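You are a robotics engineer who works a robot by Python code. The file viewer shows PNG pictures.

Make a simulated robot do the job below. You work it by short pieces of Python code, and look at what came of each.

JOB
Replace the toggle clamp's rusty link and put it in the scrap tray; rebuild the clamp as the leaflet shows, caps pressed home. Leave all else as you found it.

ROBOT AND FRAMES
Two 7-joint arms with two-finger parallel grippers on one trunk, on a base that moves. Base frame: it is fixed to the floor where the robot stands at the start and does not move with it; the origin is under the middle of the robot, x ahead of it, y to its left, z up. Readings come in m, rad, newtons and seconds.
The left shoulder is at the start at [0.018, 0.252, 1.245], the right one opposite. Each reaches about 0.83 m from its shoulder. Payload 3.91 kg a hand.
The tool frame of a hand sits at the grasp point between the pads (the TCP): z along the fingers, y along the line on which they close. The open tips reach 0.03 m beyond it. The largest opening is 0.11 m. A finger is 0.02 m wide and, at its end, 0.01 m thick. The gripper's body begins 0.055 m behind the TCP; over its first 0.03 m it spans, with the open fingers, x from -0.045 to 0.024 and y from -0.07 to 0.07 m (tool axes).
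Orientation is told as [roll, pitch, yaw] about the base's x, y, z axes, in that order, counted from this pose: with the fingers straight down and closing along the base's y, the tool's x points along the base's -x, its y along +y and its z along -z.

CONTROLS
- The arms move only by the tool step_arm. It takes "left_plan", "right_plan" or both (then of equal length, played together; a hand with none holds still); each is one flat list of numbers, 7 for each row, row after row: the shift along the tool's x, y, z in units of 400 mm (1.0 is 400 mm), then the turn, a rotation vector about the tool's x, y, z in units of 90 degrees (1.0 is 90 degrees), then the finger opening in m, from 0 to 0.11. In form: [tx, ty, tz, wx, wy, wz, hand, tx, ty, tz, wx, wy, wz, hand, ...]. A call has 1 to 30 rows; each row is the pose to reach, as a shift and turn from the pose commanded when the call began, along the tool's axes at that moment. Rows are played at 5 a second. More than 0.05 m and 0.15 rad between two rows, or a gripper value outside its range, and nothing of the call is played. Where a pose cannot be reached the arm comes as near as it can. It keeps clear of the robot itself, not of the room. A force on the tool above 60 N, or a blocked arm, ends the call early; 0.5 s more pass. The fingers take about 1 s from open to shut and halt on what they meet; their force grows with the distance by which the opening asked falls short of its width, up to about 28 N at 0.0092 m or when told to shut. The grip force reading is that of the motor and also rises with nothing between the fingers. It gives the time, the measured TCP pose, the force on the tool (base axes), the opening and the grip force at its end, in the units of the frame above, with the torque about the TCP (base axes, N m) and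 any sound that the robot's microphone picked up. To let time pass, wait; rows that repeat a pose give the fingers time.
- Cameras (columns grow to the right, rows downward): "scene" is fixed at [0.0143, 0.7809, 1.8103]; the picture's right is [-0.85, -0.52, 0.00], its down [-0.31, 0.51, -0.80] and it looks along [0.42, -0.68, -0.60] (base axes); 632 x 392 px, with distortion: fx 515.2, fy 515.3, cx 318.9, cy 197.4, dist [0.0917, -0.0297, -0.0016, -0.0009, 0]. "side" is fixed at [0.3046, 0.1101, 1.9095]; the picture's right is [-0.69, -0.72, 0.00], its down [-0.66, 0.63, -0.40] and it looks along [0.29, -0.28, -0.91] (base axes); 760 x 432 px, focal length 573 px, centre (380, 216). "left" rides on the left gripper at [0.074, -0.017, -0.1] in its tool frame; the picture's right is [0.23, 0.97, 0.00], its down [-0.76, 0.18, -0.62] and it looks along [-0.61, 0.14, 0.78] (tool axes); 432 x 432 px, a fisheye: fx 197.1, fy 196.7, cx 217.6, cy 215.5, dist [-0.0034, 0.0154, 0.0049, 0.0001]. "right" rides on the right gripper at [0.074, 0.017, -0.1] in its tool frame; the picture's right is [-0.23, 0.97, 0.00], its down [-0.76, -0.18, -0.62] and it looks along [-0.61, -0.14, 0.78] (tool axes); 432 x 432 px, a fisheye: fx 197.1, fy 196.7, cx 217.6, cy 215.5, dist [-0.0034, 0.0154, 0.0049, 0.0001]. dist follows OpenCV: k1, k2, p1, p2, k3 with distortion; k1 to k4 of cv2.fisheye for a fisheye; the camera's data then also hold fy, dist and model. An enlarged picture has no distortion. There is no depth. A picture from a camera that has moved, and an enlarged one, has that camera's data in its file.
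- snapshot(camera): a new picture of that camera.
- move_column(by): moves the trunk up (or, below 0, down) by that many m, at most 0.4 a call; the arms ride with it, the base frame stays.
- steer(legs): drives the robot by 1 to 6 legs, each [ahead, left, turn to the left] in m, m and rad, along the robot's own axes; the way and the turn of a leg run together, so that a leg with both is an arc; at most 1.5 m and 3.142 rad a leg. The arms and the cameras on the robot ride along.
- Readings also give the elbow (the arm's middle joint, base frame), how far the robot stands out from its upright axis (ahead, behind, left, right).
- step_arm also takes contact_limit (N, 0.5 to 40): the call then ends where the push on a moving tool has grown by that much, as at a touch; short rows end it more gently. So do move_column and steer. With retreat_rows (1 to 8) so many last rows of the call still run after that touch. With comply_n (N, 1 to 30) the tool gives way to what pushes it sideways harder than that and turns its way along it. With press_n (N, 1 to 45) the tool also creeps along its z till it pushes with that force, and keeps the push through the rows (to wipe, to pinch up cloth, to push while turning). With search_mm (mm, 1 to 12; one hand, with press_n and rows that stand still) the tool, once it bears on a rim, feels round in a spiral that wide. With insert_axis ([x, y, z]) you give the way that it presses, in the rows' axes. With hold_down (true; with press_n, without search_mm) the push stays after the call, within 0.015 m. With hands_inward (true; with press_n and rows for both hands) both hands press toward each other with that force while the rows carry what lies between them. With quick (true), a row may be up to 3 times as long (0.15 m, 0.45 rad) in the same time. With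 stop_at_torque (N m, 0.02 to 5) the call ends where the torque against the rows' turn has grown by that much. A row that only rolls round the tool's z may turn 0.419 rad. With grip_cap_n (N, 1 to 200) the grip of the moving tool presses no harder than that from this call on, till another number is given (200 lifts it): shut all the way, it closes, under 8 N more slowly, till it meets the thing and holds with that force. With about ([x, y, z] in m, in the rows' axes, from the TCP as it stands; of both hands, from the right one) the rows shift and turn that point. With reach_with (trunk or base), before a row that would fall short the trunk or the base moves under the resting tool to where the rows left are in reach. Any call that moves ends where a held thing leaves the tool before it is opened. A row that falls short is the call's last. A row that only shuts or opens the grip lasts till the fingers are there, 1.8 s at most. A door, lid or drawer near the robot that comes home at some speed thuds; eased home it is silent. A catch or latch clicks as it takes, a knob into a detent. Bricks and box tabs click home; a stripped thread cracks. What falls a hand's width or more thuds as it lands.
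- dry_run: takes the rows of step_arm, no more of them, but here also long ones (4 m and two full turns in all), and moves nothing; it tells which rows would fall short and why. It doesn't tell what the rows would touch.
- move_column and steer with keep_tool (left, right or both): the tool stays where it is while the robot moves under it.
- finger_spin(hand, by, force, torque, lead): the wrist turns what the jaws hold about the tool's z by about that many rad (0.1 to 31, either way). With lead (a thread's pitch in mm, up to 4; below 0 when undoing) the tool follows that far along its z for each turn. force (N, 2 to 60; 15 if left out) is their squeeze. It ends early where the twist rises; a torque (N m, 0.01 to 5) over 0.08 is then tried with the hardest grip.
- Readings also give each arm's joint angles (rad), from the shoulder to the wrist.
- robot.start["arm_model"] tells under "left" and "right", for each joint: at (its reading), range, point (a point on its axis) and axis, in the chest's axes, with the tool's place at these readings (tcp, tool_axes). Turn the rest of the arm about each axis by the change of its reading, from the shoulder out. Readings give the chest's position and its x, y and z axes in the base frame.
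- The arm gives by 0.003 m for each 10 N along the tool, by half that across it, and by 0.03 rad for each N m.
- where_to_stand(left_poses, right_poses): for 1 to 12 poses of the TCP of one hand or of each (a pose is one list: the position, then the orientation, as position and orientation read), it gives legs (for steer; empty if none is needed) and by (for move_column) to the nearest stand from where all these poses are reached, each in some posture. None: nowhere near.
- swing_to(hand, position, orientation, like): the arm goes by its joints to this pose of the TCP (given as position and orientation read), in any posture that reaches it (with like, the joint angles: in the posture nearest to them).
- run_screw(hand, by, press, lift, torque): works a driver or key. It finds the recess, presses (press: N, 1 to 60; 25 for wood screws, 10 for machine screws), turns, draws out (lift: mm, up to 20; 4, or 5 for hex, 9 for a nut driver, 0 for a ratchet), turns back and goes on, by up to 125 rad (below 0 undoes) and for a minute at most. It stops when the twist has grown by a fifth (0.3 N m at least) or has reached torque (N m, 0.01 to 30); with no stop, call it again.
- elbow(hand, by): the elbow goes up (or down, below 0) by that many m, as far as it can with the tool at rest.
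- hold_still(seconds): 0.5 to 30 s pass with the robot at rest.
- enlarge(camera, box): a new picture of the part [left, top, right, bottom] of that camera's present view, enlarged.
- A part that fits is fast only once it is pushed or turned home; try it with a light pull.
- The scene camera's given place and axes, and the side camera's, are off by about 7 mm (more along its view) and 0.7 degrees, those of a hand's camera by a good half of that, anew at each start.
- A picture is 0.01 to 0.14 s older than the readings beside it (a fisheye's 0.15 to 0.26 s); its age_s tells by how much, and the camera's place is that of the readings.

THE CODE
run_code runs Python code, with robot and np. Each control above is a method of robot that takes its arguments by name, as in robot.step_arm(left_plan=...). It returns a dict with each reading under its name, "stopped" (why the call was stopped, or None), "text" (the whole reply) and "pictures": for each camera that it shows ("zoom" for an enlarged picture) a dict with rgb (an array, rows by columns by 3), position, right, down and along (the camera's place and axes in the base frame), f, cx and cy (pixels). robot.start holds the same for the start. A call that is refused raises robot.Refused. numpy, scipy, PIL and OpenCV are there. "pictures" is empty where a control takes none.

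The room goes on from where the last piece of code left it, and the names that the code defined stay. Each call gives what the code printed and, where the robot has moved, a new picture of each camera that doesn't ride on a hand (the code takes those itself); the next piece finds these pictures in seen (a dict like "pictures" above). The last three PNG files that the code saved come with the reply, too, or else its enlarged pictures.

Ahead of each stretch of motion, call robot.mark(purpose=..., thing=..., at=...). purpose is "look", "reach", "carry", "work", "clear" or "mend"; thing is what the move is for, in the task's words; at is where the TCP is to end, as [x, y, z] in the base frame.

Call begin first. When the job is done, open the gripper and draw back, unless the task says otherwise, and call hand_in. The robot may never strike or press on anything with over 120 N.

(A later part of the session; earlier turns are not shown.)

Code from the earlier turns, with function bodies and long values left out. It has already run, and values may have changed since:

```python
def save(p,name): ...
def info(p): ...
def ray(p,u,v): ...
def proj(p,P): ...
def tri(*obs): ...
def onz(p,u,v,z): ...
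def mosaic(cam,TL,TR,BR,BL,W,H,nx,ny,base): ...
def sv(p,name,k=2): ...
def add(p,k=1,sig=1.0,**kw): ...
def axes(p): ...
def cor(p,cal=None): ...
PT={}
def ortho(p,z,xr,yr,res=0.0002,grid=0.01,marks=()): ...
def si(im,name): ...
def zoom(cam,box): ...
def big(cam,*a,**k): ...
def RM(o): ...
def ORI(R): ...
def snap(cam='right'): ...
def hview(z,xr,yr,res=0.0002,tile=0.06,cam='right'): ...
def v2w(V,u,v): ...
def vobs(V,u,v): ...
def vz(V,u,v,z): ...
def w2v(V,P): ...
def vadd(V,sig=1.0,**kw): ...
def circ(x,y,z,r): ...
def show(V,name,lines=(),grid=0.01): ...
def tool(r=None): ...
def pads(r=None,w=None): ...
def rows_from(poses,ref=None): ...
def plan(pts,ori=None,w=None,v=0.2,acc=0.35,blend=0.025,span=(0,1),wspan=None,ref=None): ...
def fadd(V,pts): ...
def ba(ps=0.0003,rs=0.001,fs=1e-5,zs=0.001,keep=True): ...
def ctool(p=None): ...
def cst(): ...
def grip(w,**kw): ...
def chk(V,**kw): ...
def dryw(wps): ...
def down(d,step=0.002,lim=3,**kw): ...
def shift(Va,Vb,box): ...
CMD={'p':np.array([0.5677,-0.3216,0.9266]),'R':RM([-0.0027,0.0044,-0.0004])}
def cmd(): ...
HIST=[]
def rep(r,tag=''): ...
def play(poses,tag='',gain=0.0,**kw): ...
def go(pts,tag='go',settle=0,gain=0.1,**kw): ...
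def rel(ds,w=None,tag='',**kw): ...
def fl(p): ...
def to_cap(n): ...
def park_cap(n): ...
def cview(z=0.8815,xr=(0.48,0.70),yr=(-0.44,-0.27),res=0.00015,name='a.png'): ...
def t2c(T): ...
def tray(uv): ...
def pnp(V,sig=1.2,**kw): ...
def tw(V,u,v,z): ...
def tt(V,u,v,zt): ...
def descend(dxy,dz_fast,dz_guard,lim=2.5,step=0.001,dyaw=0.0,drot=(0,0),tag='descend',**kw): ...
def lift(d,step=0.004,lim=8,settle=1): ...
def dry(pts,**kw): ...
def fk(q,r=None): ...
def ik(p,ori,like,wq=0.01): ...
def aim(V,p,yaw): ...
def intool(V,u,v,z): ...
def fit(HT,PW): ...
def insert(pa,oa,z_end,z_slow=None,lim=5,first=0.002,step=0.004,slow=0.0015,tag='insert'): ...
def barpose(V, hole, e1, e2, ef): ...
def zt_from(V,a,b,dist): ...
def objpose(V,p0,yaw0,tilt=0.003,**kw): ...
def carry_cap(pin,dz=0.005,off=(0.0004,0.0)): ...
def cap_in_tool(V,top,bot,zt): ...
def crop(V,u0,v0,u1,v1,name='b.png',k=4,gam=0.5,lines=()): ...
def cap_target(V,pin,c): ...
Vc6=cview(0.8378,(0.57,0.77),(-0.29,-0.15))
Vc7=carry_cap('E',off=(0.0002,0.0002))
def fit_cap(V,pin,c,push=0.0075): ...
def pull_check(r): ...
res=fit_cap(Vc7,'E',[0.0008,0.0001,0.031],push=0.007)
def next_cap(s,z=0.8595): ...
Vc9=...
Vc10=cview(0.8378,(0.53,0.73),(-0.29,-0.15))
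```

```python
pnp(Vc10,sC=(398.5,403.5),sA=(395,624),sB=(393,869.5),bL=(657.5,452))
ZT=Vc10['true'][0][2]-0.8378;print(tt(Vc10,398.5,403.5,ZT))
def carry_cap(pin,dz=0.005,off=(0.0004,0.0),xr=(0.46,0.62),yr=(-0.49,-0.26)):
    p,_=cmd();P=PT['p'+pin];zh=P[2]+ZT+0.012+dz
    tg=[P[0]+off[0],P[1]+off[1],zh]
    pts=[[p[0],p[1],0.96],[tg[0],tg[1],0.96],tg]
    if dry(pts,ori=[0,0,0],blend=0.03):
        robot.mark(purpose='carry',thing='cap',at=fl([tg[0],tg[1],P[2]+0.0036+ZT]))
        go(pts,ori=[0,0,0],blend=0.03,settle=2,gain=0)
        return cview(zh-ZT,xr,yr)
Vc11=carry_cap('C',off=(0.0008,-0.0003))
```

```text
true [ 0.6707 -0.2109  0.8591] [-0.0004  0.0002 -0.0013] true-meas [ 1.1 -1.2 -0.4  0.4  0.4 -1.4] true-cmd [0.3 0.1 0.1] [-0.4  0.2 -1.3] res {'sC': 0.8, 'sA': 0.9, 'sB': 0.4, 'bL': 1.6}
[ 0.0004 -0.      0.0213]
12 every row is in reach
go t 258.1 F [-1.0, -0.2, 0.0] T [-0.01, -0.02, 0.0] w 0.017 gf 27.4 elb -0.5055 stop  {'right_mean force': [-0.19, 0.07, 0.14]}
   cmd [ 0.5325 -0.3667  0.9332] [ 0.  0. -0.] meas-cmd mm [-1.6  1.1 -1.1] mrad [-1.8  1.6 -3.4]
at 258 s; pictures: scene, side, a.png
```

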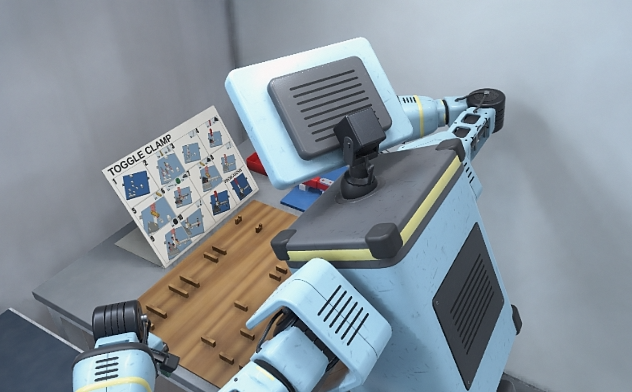

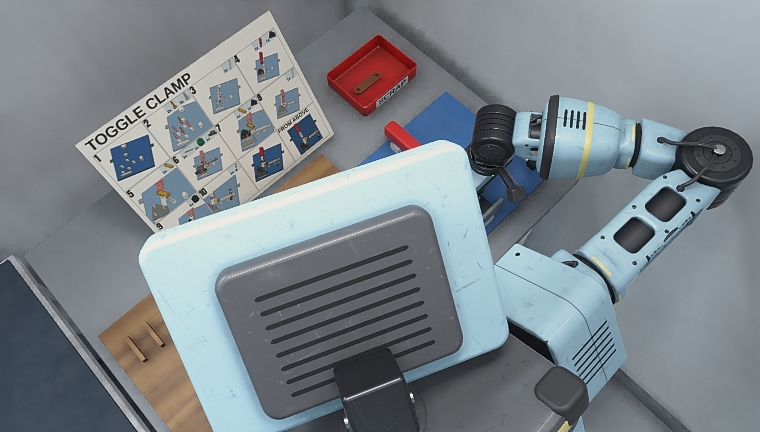

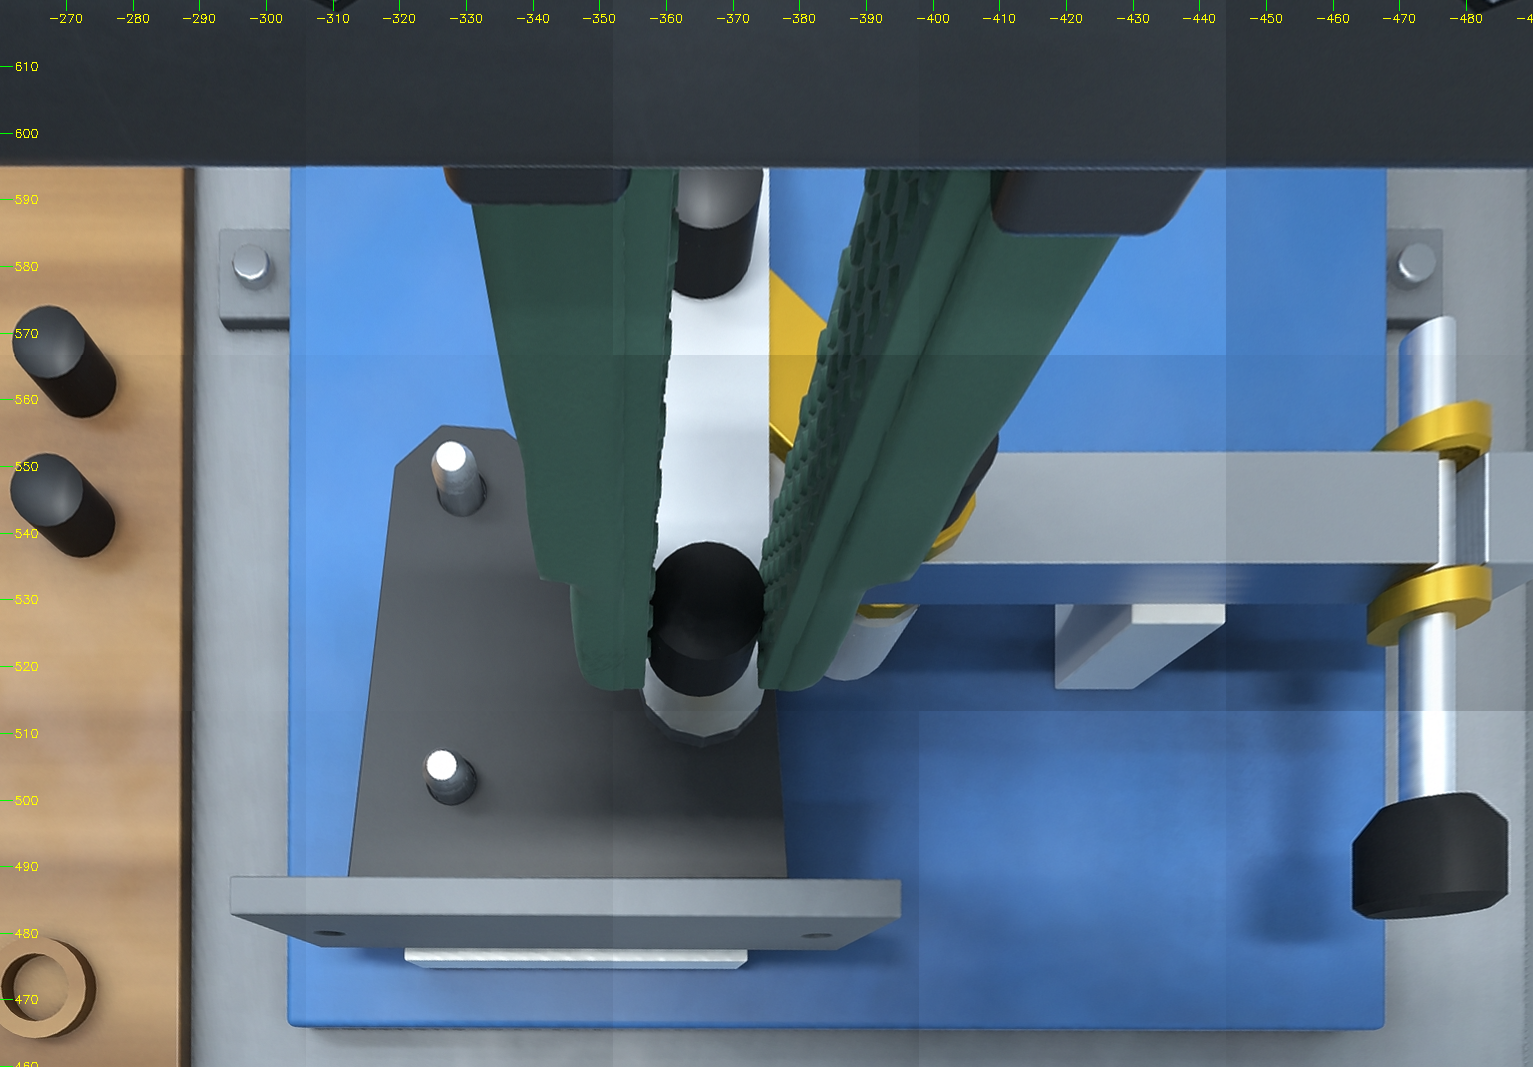

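```python
pnp(Vc11,pA=(451,456),pB=(441.5,765),bL=(250,263),bR=(1417,261),q3=(1225,623),q4=(1132,623),f1=(901,881),f2=(901,918),f3=(230.5,877),f4=(230.5,914),fh1=(817,935.5),fh2=(329,933),sA=(48,341),sB=(46.5,489),pNR=(1384.5,1029),pNL=(288,1026))
cb,ct=cap_in_tool(Vc11,(707,542),(699.5,696.5),ZT);print(cb,ct)
p,R=Vc11['true'];print(p+R@cb,p+R@ct,PT['pC'],'strap end',tw(Vc11,701,737,0.8864))
c=(cb+ct)/2;c[2]=ZT+0.012
if np.linalg.norm((p+R@c-PT['pC'])[:2])<0.003 and abs(cb[0]-ct[0])<0.001:
    res=fit_cap(Vc11,'C',c,push=0.007)
    if res and res[0].get('heard')=='snap': pull_check(res[0])
    Vc12=cview(0.8985,(0.46,0.62),(-0.49,-0.26))
```

```text
true [ 0.5316 -0.3645  0.9313] [-0.0032  0.0002 -0.0014] true-meas [ 0.2  1.7 -0.1 -1.3 -1.4  2. ] true-cmd [-0.9  2.2 -1.9] [-3.2  0.2 -1.4] res {'pA': 0.2, 'pB': 0.9, 'bL': 1.1, 'bR': 1.2, 'q3': 0.8, 'q4': 0.8, 'f1': 1.0, 'f2': 1.2, 'f3': 1.4, 'f4': 1.5, 'fh1': 0.1, 'fh2': 2.2, 'sA': 0.6, 'sB': 0.8, 'pNR': 2.2, 'pNL': 1.8}
far top [-0.0086  0.0001  0.0213] near bottom [ 0.0094 -0.      0.0333]
[ 0.0004 -0.      0.0333] [0.0004 0.0001 0.0213]
[ 0.5312 -0.3647  0.898 ] [ 0.5311 -0.3645  0.91  ] [ 0.5317 -0.3664  0.8949] strap end [ 0.5201 -0.3661  0.8864]
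[ 0.533  -0.3686  0.9216] [ 0.0032 -0.0002  0.0014]
insert t 259.7 F [0.3, -0.7, 2.1] T [-0.01, 0.01, 0.02] w 0.017 gf 27.8 elb -0.5083 stop  {}
   cmd [ 0.533  -0.3686  0.9221] [ 0.0032 -0.0002  0.0014] meas-cmd mm [-0.7  0.8 -1. ] mrad [-4.1 -0.1 -2.7]
press t 260.7 F [-1.5, -0.6, 15.3] T [-0.03, 0.08, 0.02] w 0.017 gf 28.2 elb -0.5078 stop  {'heard': 'snap'}
   cmd [ 0.533  -0.3686  0.9146] [ 0.0032 -0.0002  0.0014] meas-cmd mm [-0.4  1.7  5.7] mrad [-5.1 -3.3 -2.9]
pull t 261.7 F [-0.7, -0.2, 0.2] T [-0.01, 0.0, 0.01] w 0.017 gf 28.1 elb -0.5089 stop  {'right_mean force': [0.15, 0.43, -3.51], 'heard': 'pop'}
   cmd [ 0.533  -0.3686  0.9238] [ 0.0032 -0.0002  0.0014] meas-cmd mm [-1.2  1.5  0.4] mrad [-5.2 -1.  -1.7]
at 262 s; pictures: scene, side, a.png
```

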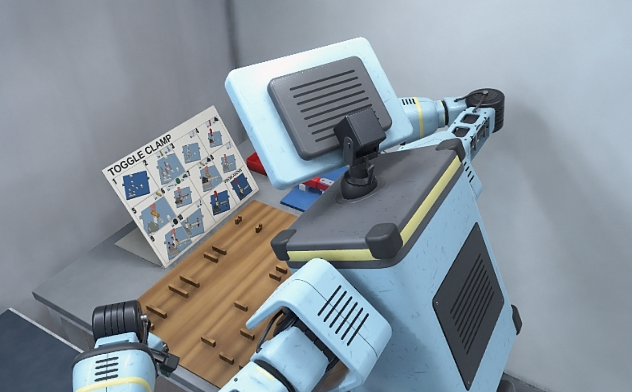

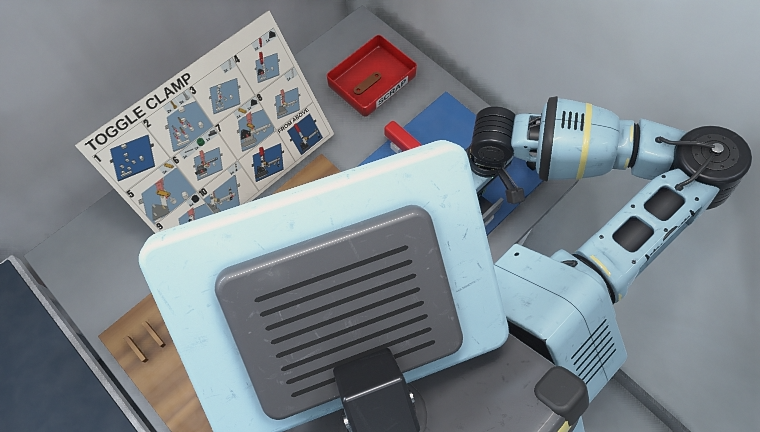

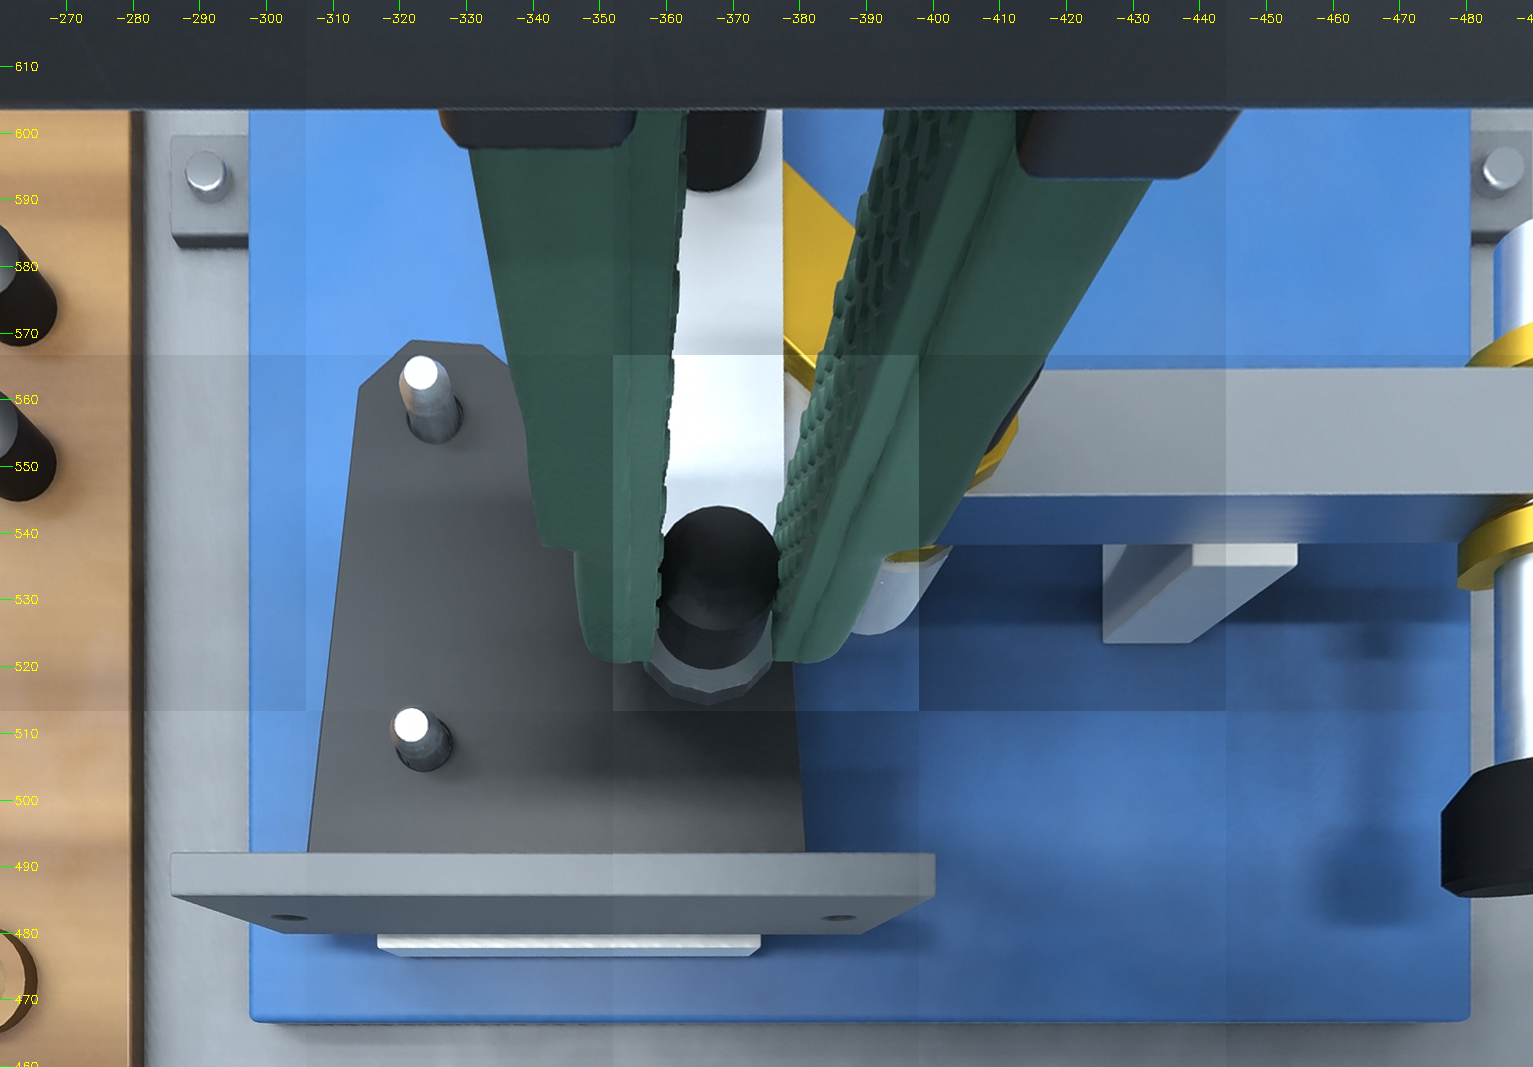

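```python
p,R=cmd()
robot.mark(purpose='mend',thing='cap',at=fl([p[0],p[1],0.9325]))
rel([[0,0.0002,0.003],[0,0.0004,0.007],[0,0.0004,0.0087]],tag='lift')
pa=np.array([p[0],p[1]+0.0004,0.9213]);oa=ORI(R)
robot.mark(purpose='mend',thing='cap',at=fl(pa))
r=insert(pa,oa,pa[2]+0.0008,z_slow=pa[2]+0.014,lim=5,first=0.002,slow=0.0025)
if cmd()[0][2]<pa[2]+0.0025:
    d=cmd()[0][2]-pa[2]+0.0095
    r=rel([[0,0,-d*k] for k in (0.3,0.6,0.85,1,1,1)],tag='press')
```

```text
lift t 262.6 F [0.1, -0.6, 0.2] T [-0.01, -0.02, 0.02] w 0.017 gf 27.8 elb -0.5061 stop  {}
   cmd [ 0.533  -0.3682  0.9325] [ 0.0032 -0.0002  0.0014] meas-cmd mm [-1.1  1.9 -0.5] mrad [-3.2  1.6 -2.1]
insert t 263.8 F [-0.7, 0.0, 0.0] T [0.01, 0.04, 0.01] w 0.017 gf 27.6 elb -0.5095 stop  {}
   cmd [ 0.533  -0.3682  0.9221] [ 0.0032 -0.0002  0.0014] meas-cmd mm [0.7 1.  0.2] mrad [-4.3  0.1 -1.7]
press t 265.1 F [-1.0, -1.8, 19.3] T [-0.04, 0.04, -0.03] w 0.017 gf 27.9 elb -0.5088 stop  {'right_mean force': [-1.55, -0.84, 19.21], 'heard': 'snap'}
   cmd [ 0.533  -0.3682  0.9118] [ 0.0032 -0.0002  0.0014] meas-cmd mm [-0.4  1.6  7. ] mrad [-6.1 -5.6 -1.3]
at 265 s; pictures: scene, side
```

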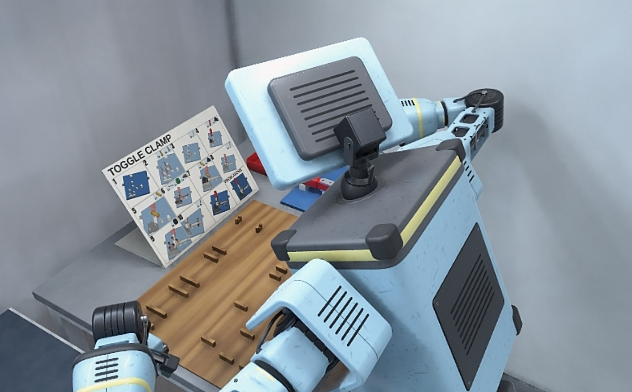

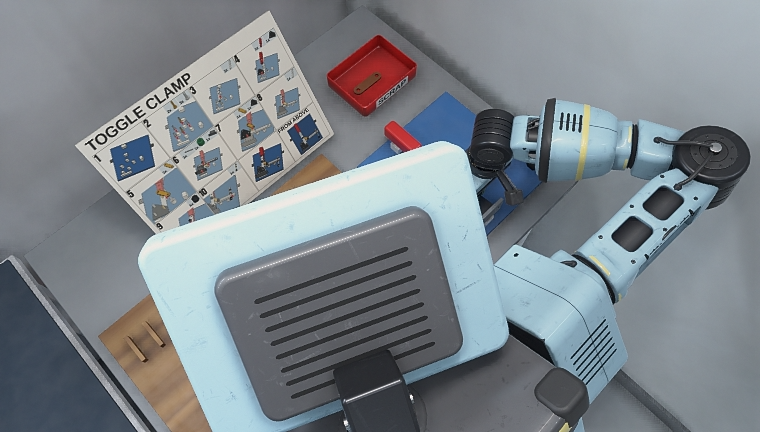

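```python
def pull_check(r,extra=0.001):
    f=r['right_mean force'][2] if 'right_mean force' in r else r['right_force'][2]
    d=f/2200+extra
    robot.mark(purpose='work',thing='cap',at=fl(cmd()[0]+[0,0,d]))
    return rel([[0,0,d*0.55],[0,0,d*0.9],[0,0,d],[0,0,d],[0,0,d]],tag='pull')
r=pull_check(r)
Vc12=cview(0.8985,(0.46,0.62),(-0.49,-0.26))
```

```text
pull t 266.2 F [1.0, -1.6, -5.6] T [-0.07, -0.13, -0.01] w 0.017 gf 28.1 elb -0.5073 stop  {'right_mean force': [1.72, -1.63, -5.66]}
   cmd [ 0.533  -0.3682  0.9215] [ 0.0032 -0.0002  0.0014] meas-cmd mm [-0.5  1.8 -2.4] mrad [-5.2 -3.4 -0.5]
at 266 s; pictures: scene, side, a.png
```

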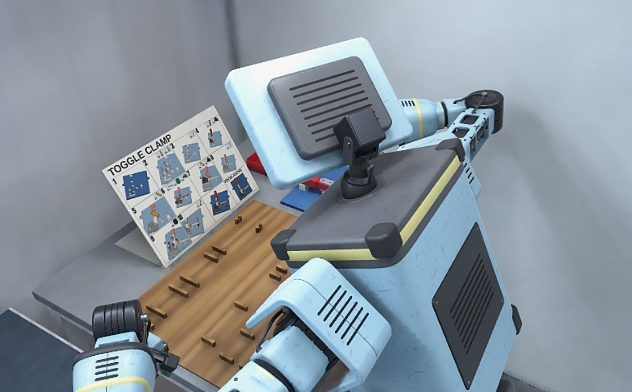

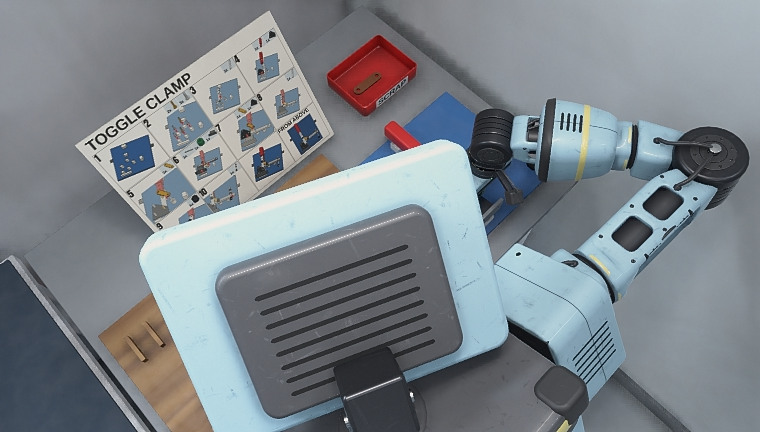

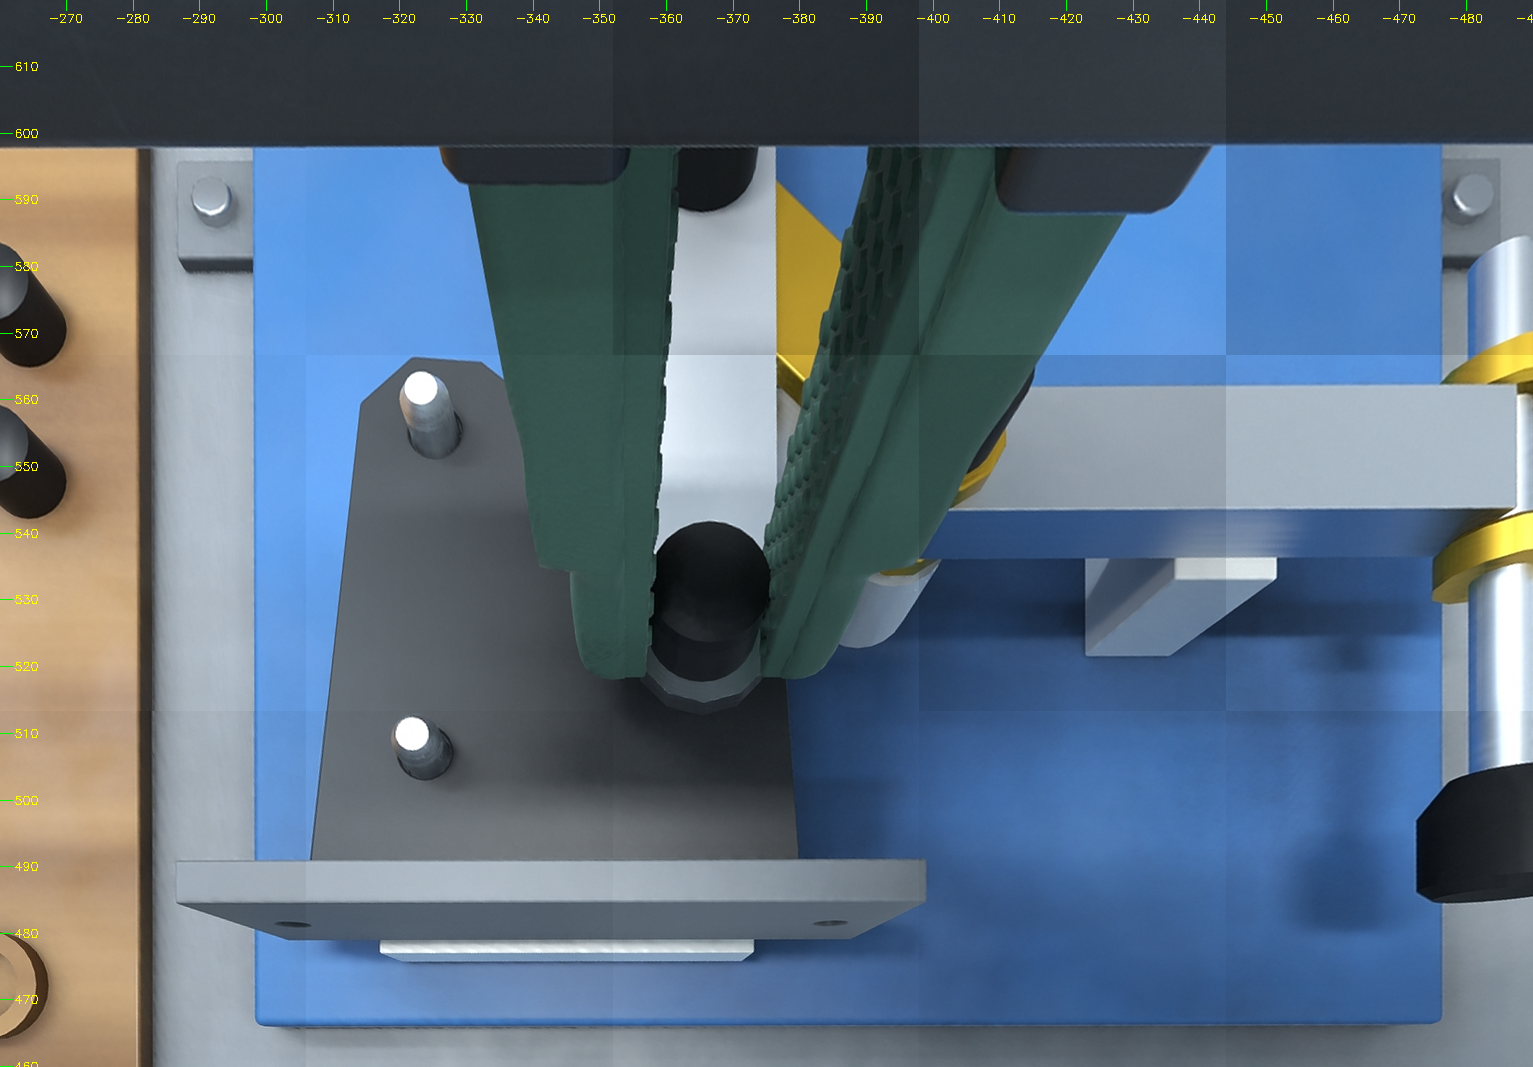

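```python
def next_cap(s,z=0.8595,off=(0,0)):
    p,_=cmd()
    robot.mark(purpose='clear',thing='cap',at=[float(p[0]),float(p[1]),0.95])
    r=grip(0.030)
    if 'heard' in r: return False
    e=HIST[-1][1];CMD['p']=CMD['p']+[0,0,e[2]*0.7];p,_=cmd()
    P=PT['s'+s];tg=[P[0]+off[0],P[1]+off[1],z]
    pts=[[p[0],p[1],0.965],[tg[0],tg[1],0.95],tg]
    if dry(pts,ori=[0,0,0],blend=0.025):
        robot.mark(purpose='reach',thing='cap',at=fl(tg))
        go(pts,ori=[0,0,0],blend=0.025,settle=0,gain=0)
        return True
if next_cap('A'): Vc13=cview(0.8378,(0.50,0.70),(-0.33,-0.15))
```

```text
grip t 267.4 F [-0.1, -0.2, -0.1] T [0.0, -0.01, 0.01] w 0.0301 gf 0.1 elb -0.5073 stop  {'right_mean force': [0.04, -0.24, 0.16]}
   cmd [ 0.533  -0.3682  0.9215] [ 0.0032 -0.0002  0.0014] meas-cmd mm [-0.   1.7 -2.4] mrad [-5.5 -2.  -1.7]
11 every row is in reach
go t 269.9 F [-0.8, -0.2, 0.4] T [0.02, 0.01, -0.02] w 0.0301 gf 0.0 elb -0.454 stop  {}
   cmd [ 0.6374 -0.2103  0.8595] [0. 0. 0.] meas-cmd mm [-1.1  1.5  0.6] mrad [ 4.7  1.7 -0.5]
at 270 s; pictures: scene, side, a.png
```

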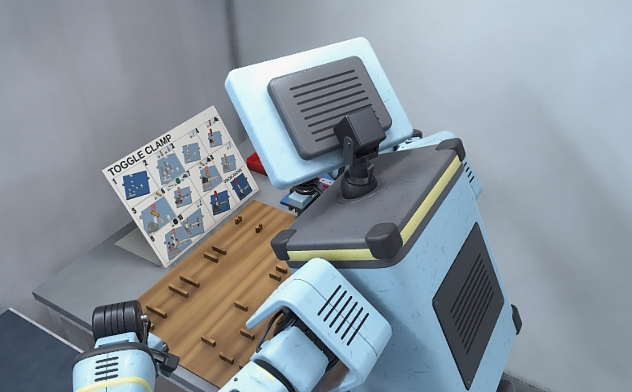

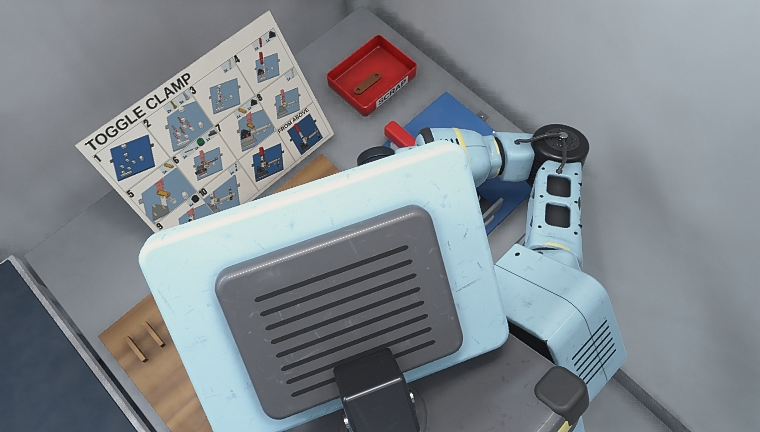

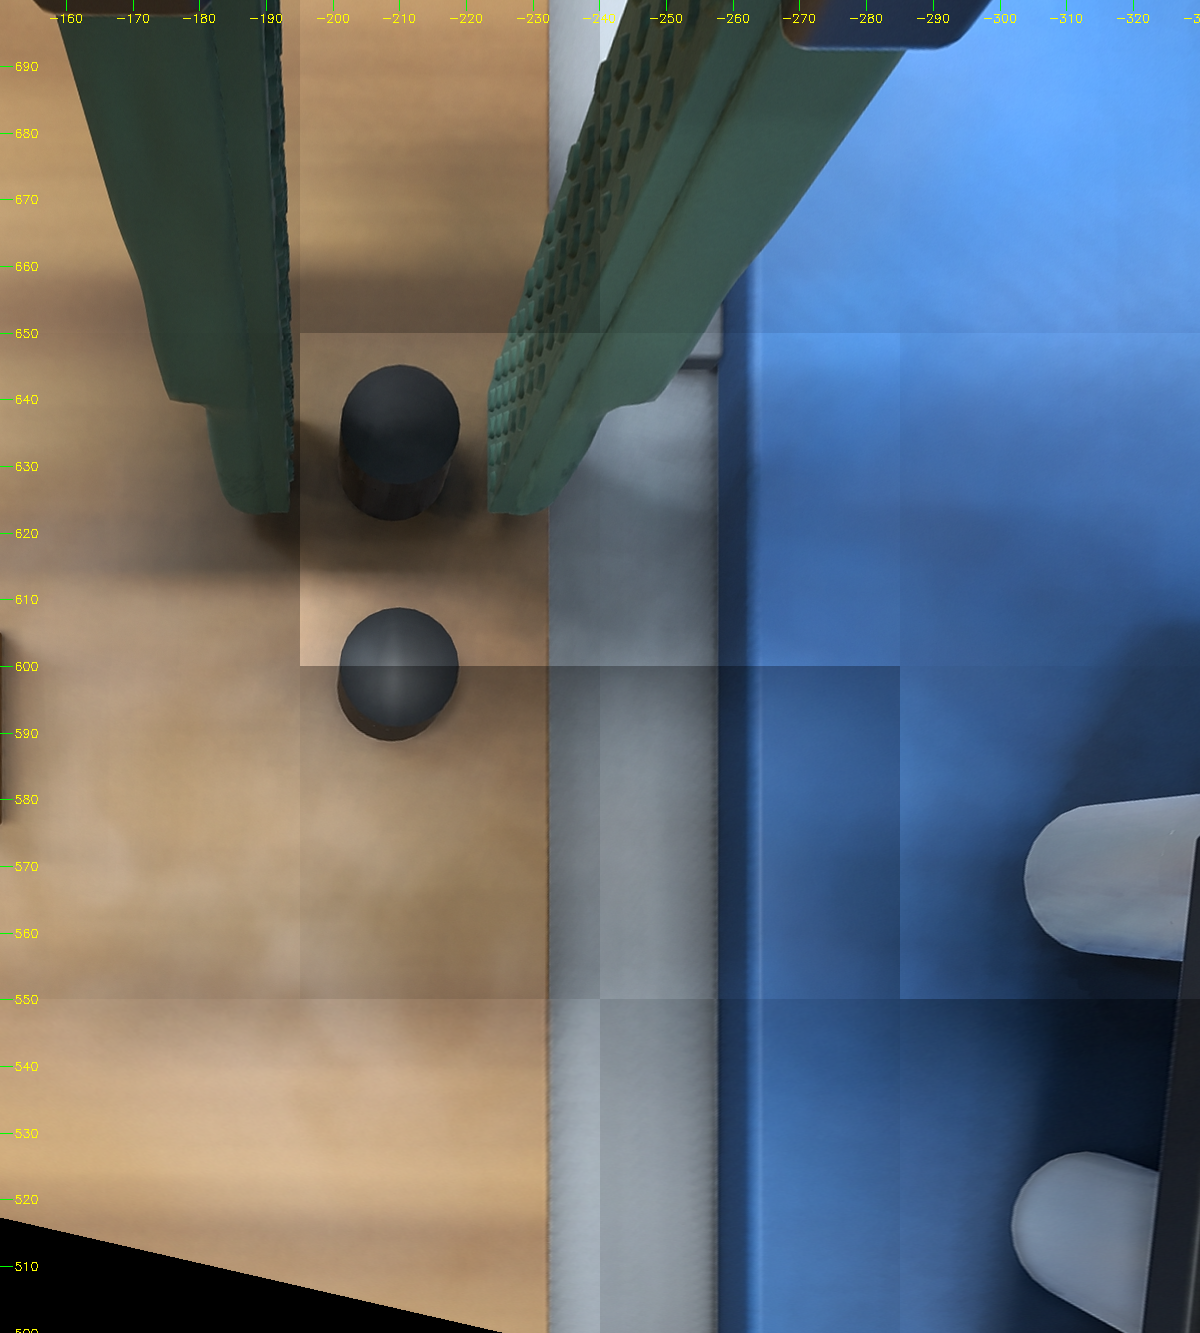

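```python
CMD['p']=CMD['p']+[0,0.001,0.0005]
rel([[0,-0.001,-0.0008]]*3,w=[0.0,0.0,0.0],tag='grip')
Vc14=cview(0.8378,(0.50,0.70),(-0.33,-0.15))
```

```text
grip t 270.6 F [0.0, 0.0, 0.7] T [0.03, 0.0, 0.02] w 0.0169 gf 28.0 elb -0.4531 stop  {'right_mean force': [0.09, -0.16, 0.3]}
   cmd [ 0.6374 -0.2103  0.8592] [0. 0. 0.] meas-cmd mm [-1.5  0.4  0.5] mrad [-3.2 -3.1  0.2]
at 271 s; pictures: scene, side, a.png
```

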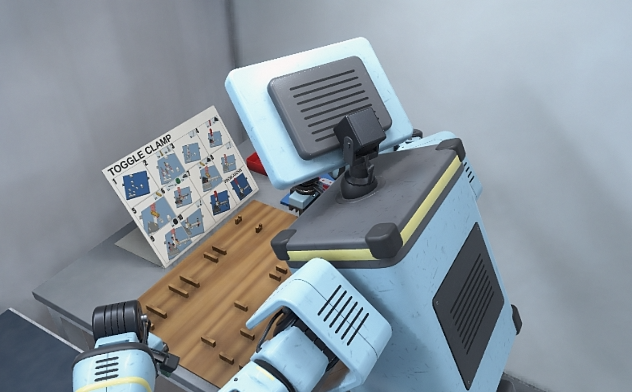

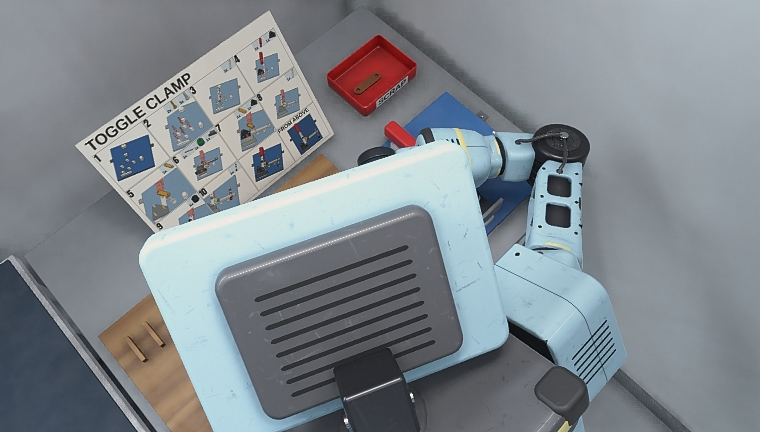

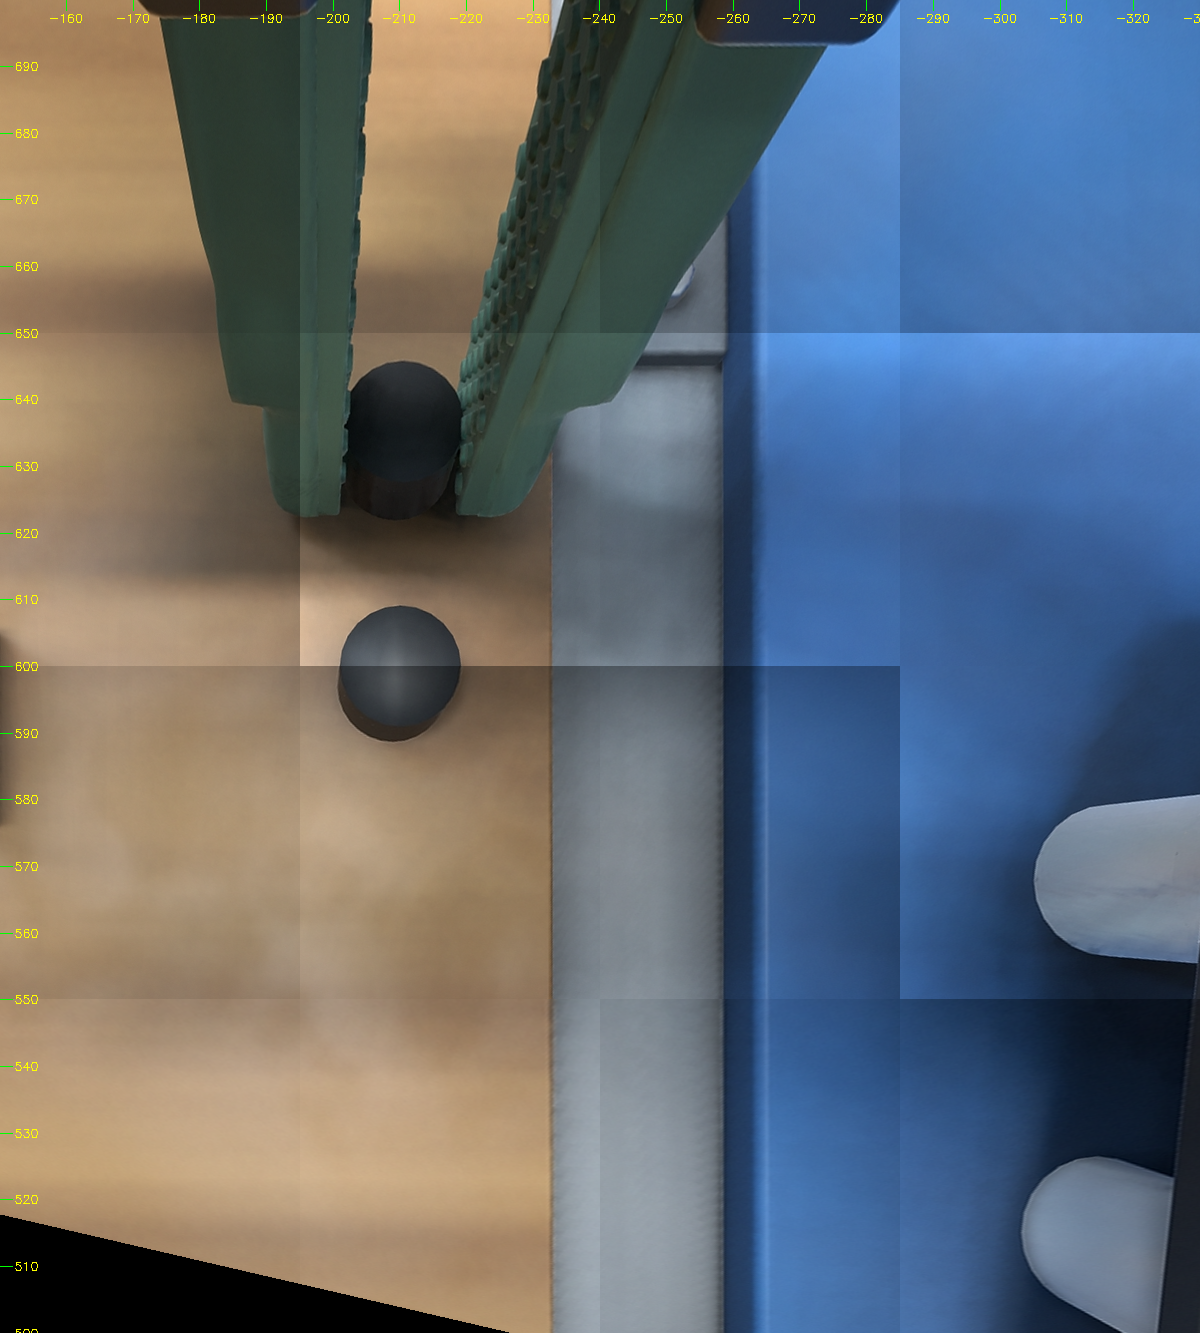

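```python
pnp(Vc14,sig=0.7,sA=(403,421),sB=(400.5,666))
print(zt_from(Vc14,(403,421),(400.5,666),0.0368),zt_from(Vc10,(395,624),(393,869.5),0.0368),zt_from(Vc6,(398,884),(397.5,1131),0.0368))
ZT=Vc14['true'][0][2]-0.8378;print(tt(Vc14,403,421,ZT))
Vc15=carry_cap('A',off=(0.0008,-0.0005),xr=(0.47,0.64),yr=(-0.47,-0.24))
```

```text
true [ 0.6366 -0.2102  0.8604] [-0.0032 -0.0029  0.0015] true-meas [ 0.6  0.1 -0.   0.   0.1  1.3] true-cmd [-0.8  0.   1.2] [-3.2 -2.9  1.5] res {'sA': 0.9, 'sB': 0.8}
0.022845082281103588 0.021637161246672296 0.019165382032648018
[-0.0008 -0.0001  0.0226]
10 every row is in reach
go t 273.1 F [0.2, 0.0, 0.0] T [-0.03, -0.03, -0.01] w 0.0169 gf 28.5 elb -0.5122 stop  {'right_mean force': [0.22, 0.34, -0.72]}
   cmd [ 0.5697 -0.3215  0.9293] [-0.  0.  0.] meas-cmd mm [-1.2  0.6  0.7] mrad [-1.6 -2.2 -2.4]
at 273 s; pictures: scene, side, a.png
```

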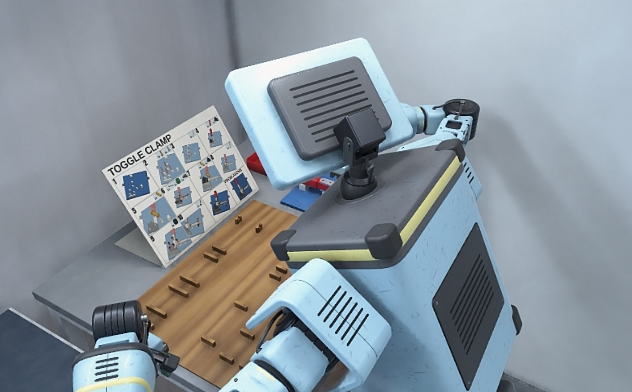

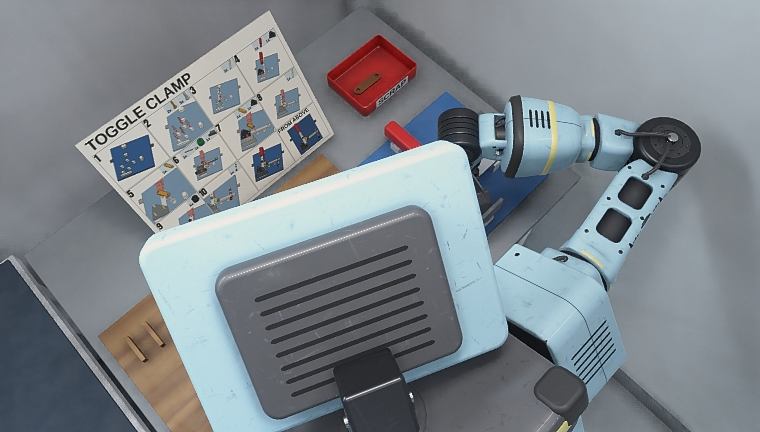

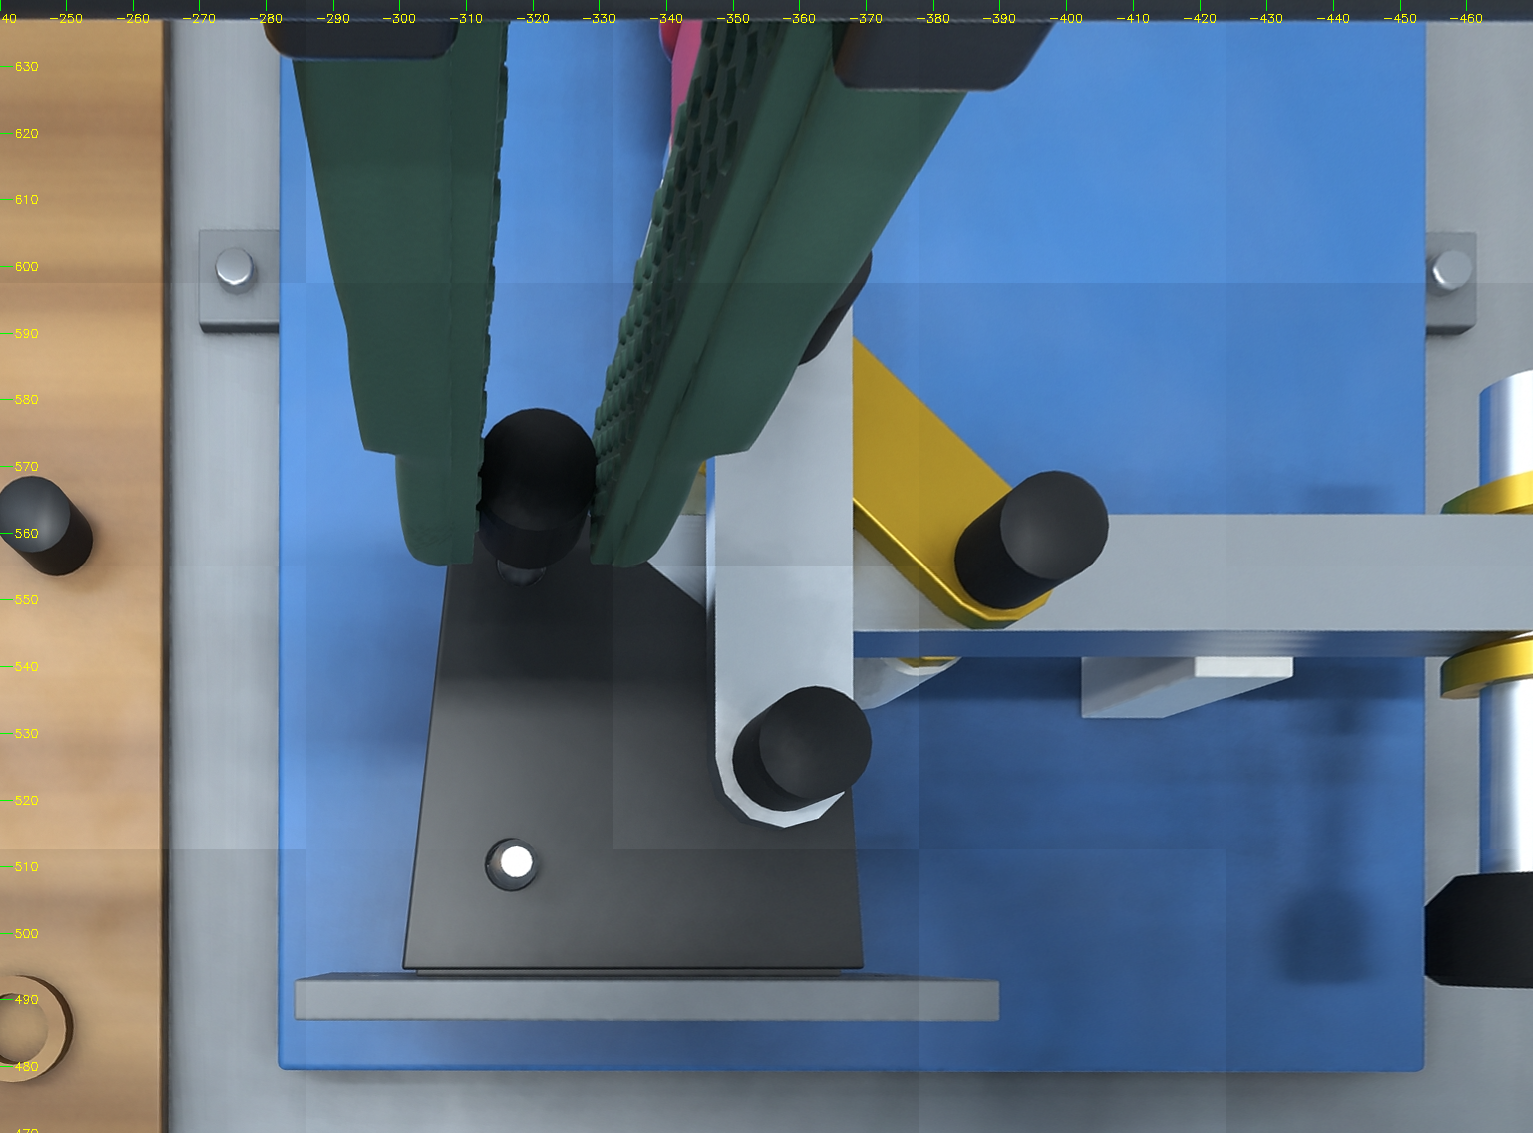

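```python
pnp(Vc15,pB=(516.5,861),bL=(234,266),bR=(1452,269),q3=(1292.5,676),q4=(1195,676),f1=(999,981),f2=(999,1020.5),f3=(295.5,980.5),f4=(295.5,1019.5),sB=(32,514),pNR=(1424,1071),pNL=(279,1069.5),k0=(403,968),k5=(863,967))
cb,ct=cap_in_tool(Vc15,(537,408.5),(529,568),ZT);print(cb,ct)
p,R=Vc15['true'];print(p+R@cb,p+R@ct,PT['pA'],'hole near edge',tw(Vc15,521,586,0.8811))
print('C',tw(Vc15,815.5,742.5,0.8985),np.linalg.norm(tw(Vc15,759.5,742.5,0.8985)-tw(Vc15,871.5,742.5,0.8985)),tw(Vc15,784,760,0.8865))
print('E',tw(Vc15,1054.5,525,0.8935),np.linalg.norm(tw(Vc15,1000.5,525,0.8935)-tw(Vc15,1108.5,525,0.8935)),tw(Vc15,1004,559.5,0.8815))
crop(Vc15,420,380,660,620)
```

```text
true [ 0.5688 -0.321   0.93  ] [-0.0038 -0.004  -0.0014] true-meas [ 1.  -0.7 -0.8 -2.1 -1.9  1. ] true-cmd [-0.9  0.5  0.8] [-3.8 -4.  -1.4] res {'pB': 0.3, 'bL': 0.6, 'bR': 0.6, 'q3': 0.6, 'q4': 0.0, 'f1': 0.8, 'f2': 1.1, 'f3': 1.6, 'f4': 1.9, 'sB': 0.4, 'pNR': 1.7, 'pNL': 1.2, 'k0': 2.2, 'k5': 3.5}
far top [-0.0098  0.      0.0226] near bottom [ 0.0082 -0.      0.0346]
[-0.0008 -0.      0.0346] [-0.0008  0.      0.0226]
[ 0.5698 -0.3212  0.8955] [ 0.5697 -0.3211  0.9075] [ 0.5689 -0.321   0.8897] hole near edge [ 0.5643 -0.3211  0.8811]
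C [ 0.5316 -0.3665  0.8985] 0.017866615624080377 [ 0.5316 -0.3666  0.8865]
E [ 0.569  -0.4085  0.8935] 0.01793940264673972 [ 0.5691 -0.4085  0.8815]
at 273 s; pictures: b.png
```

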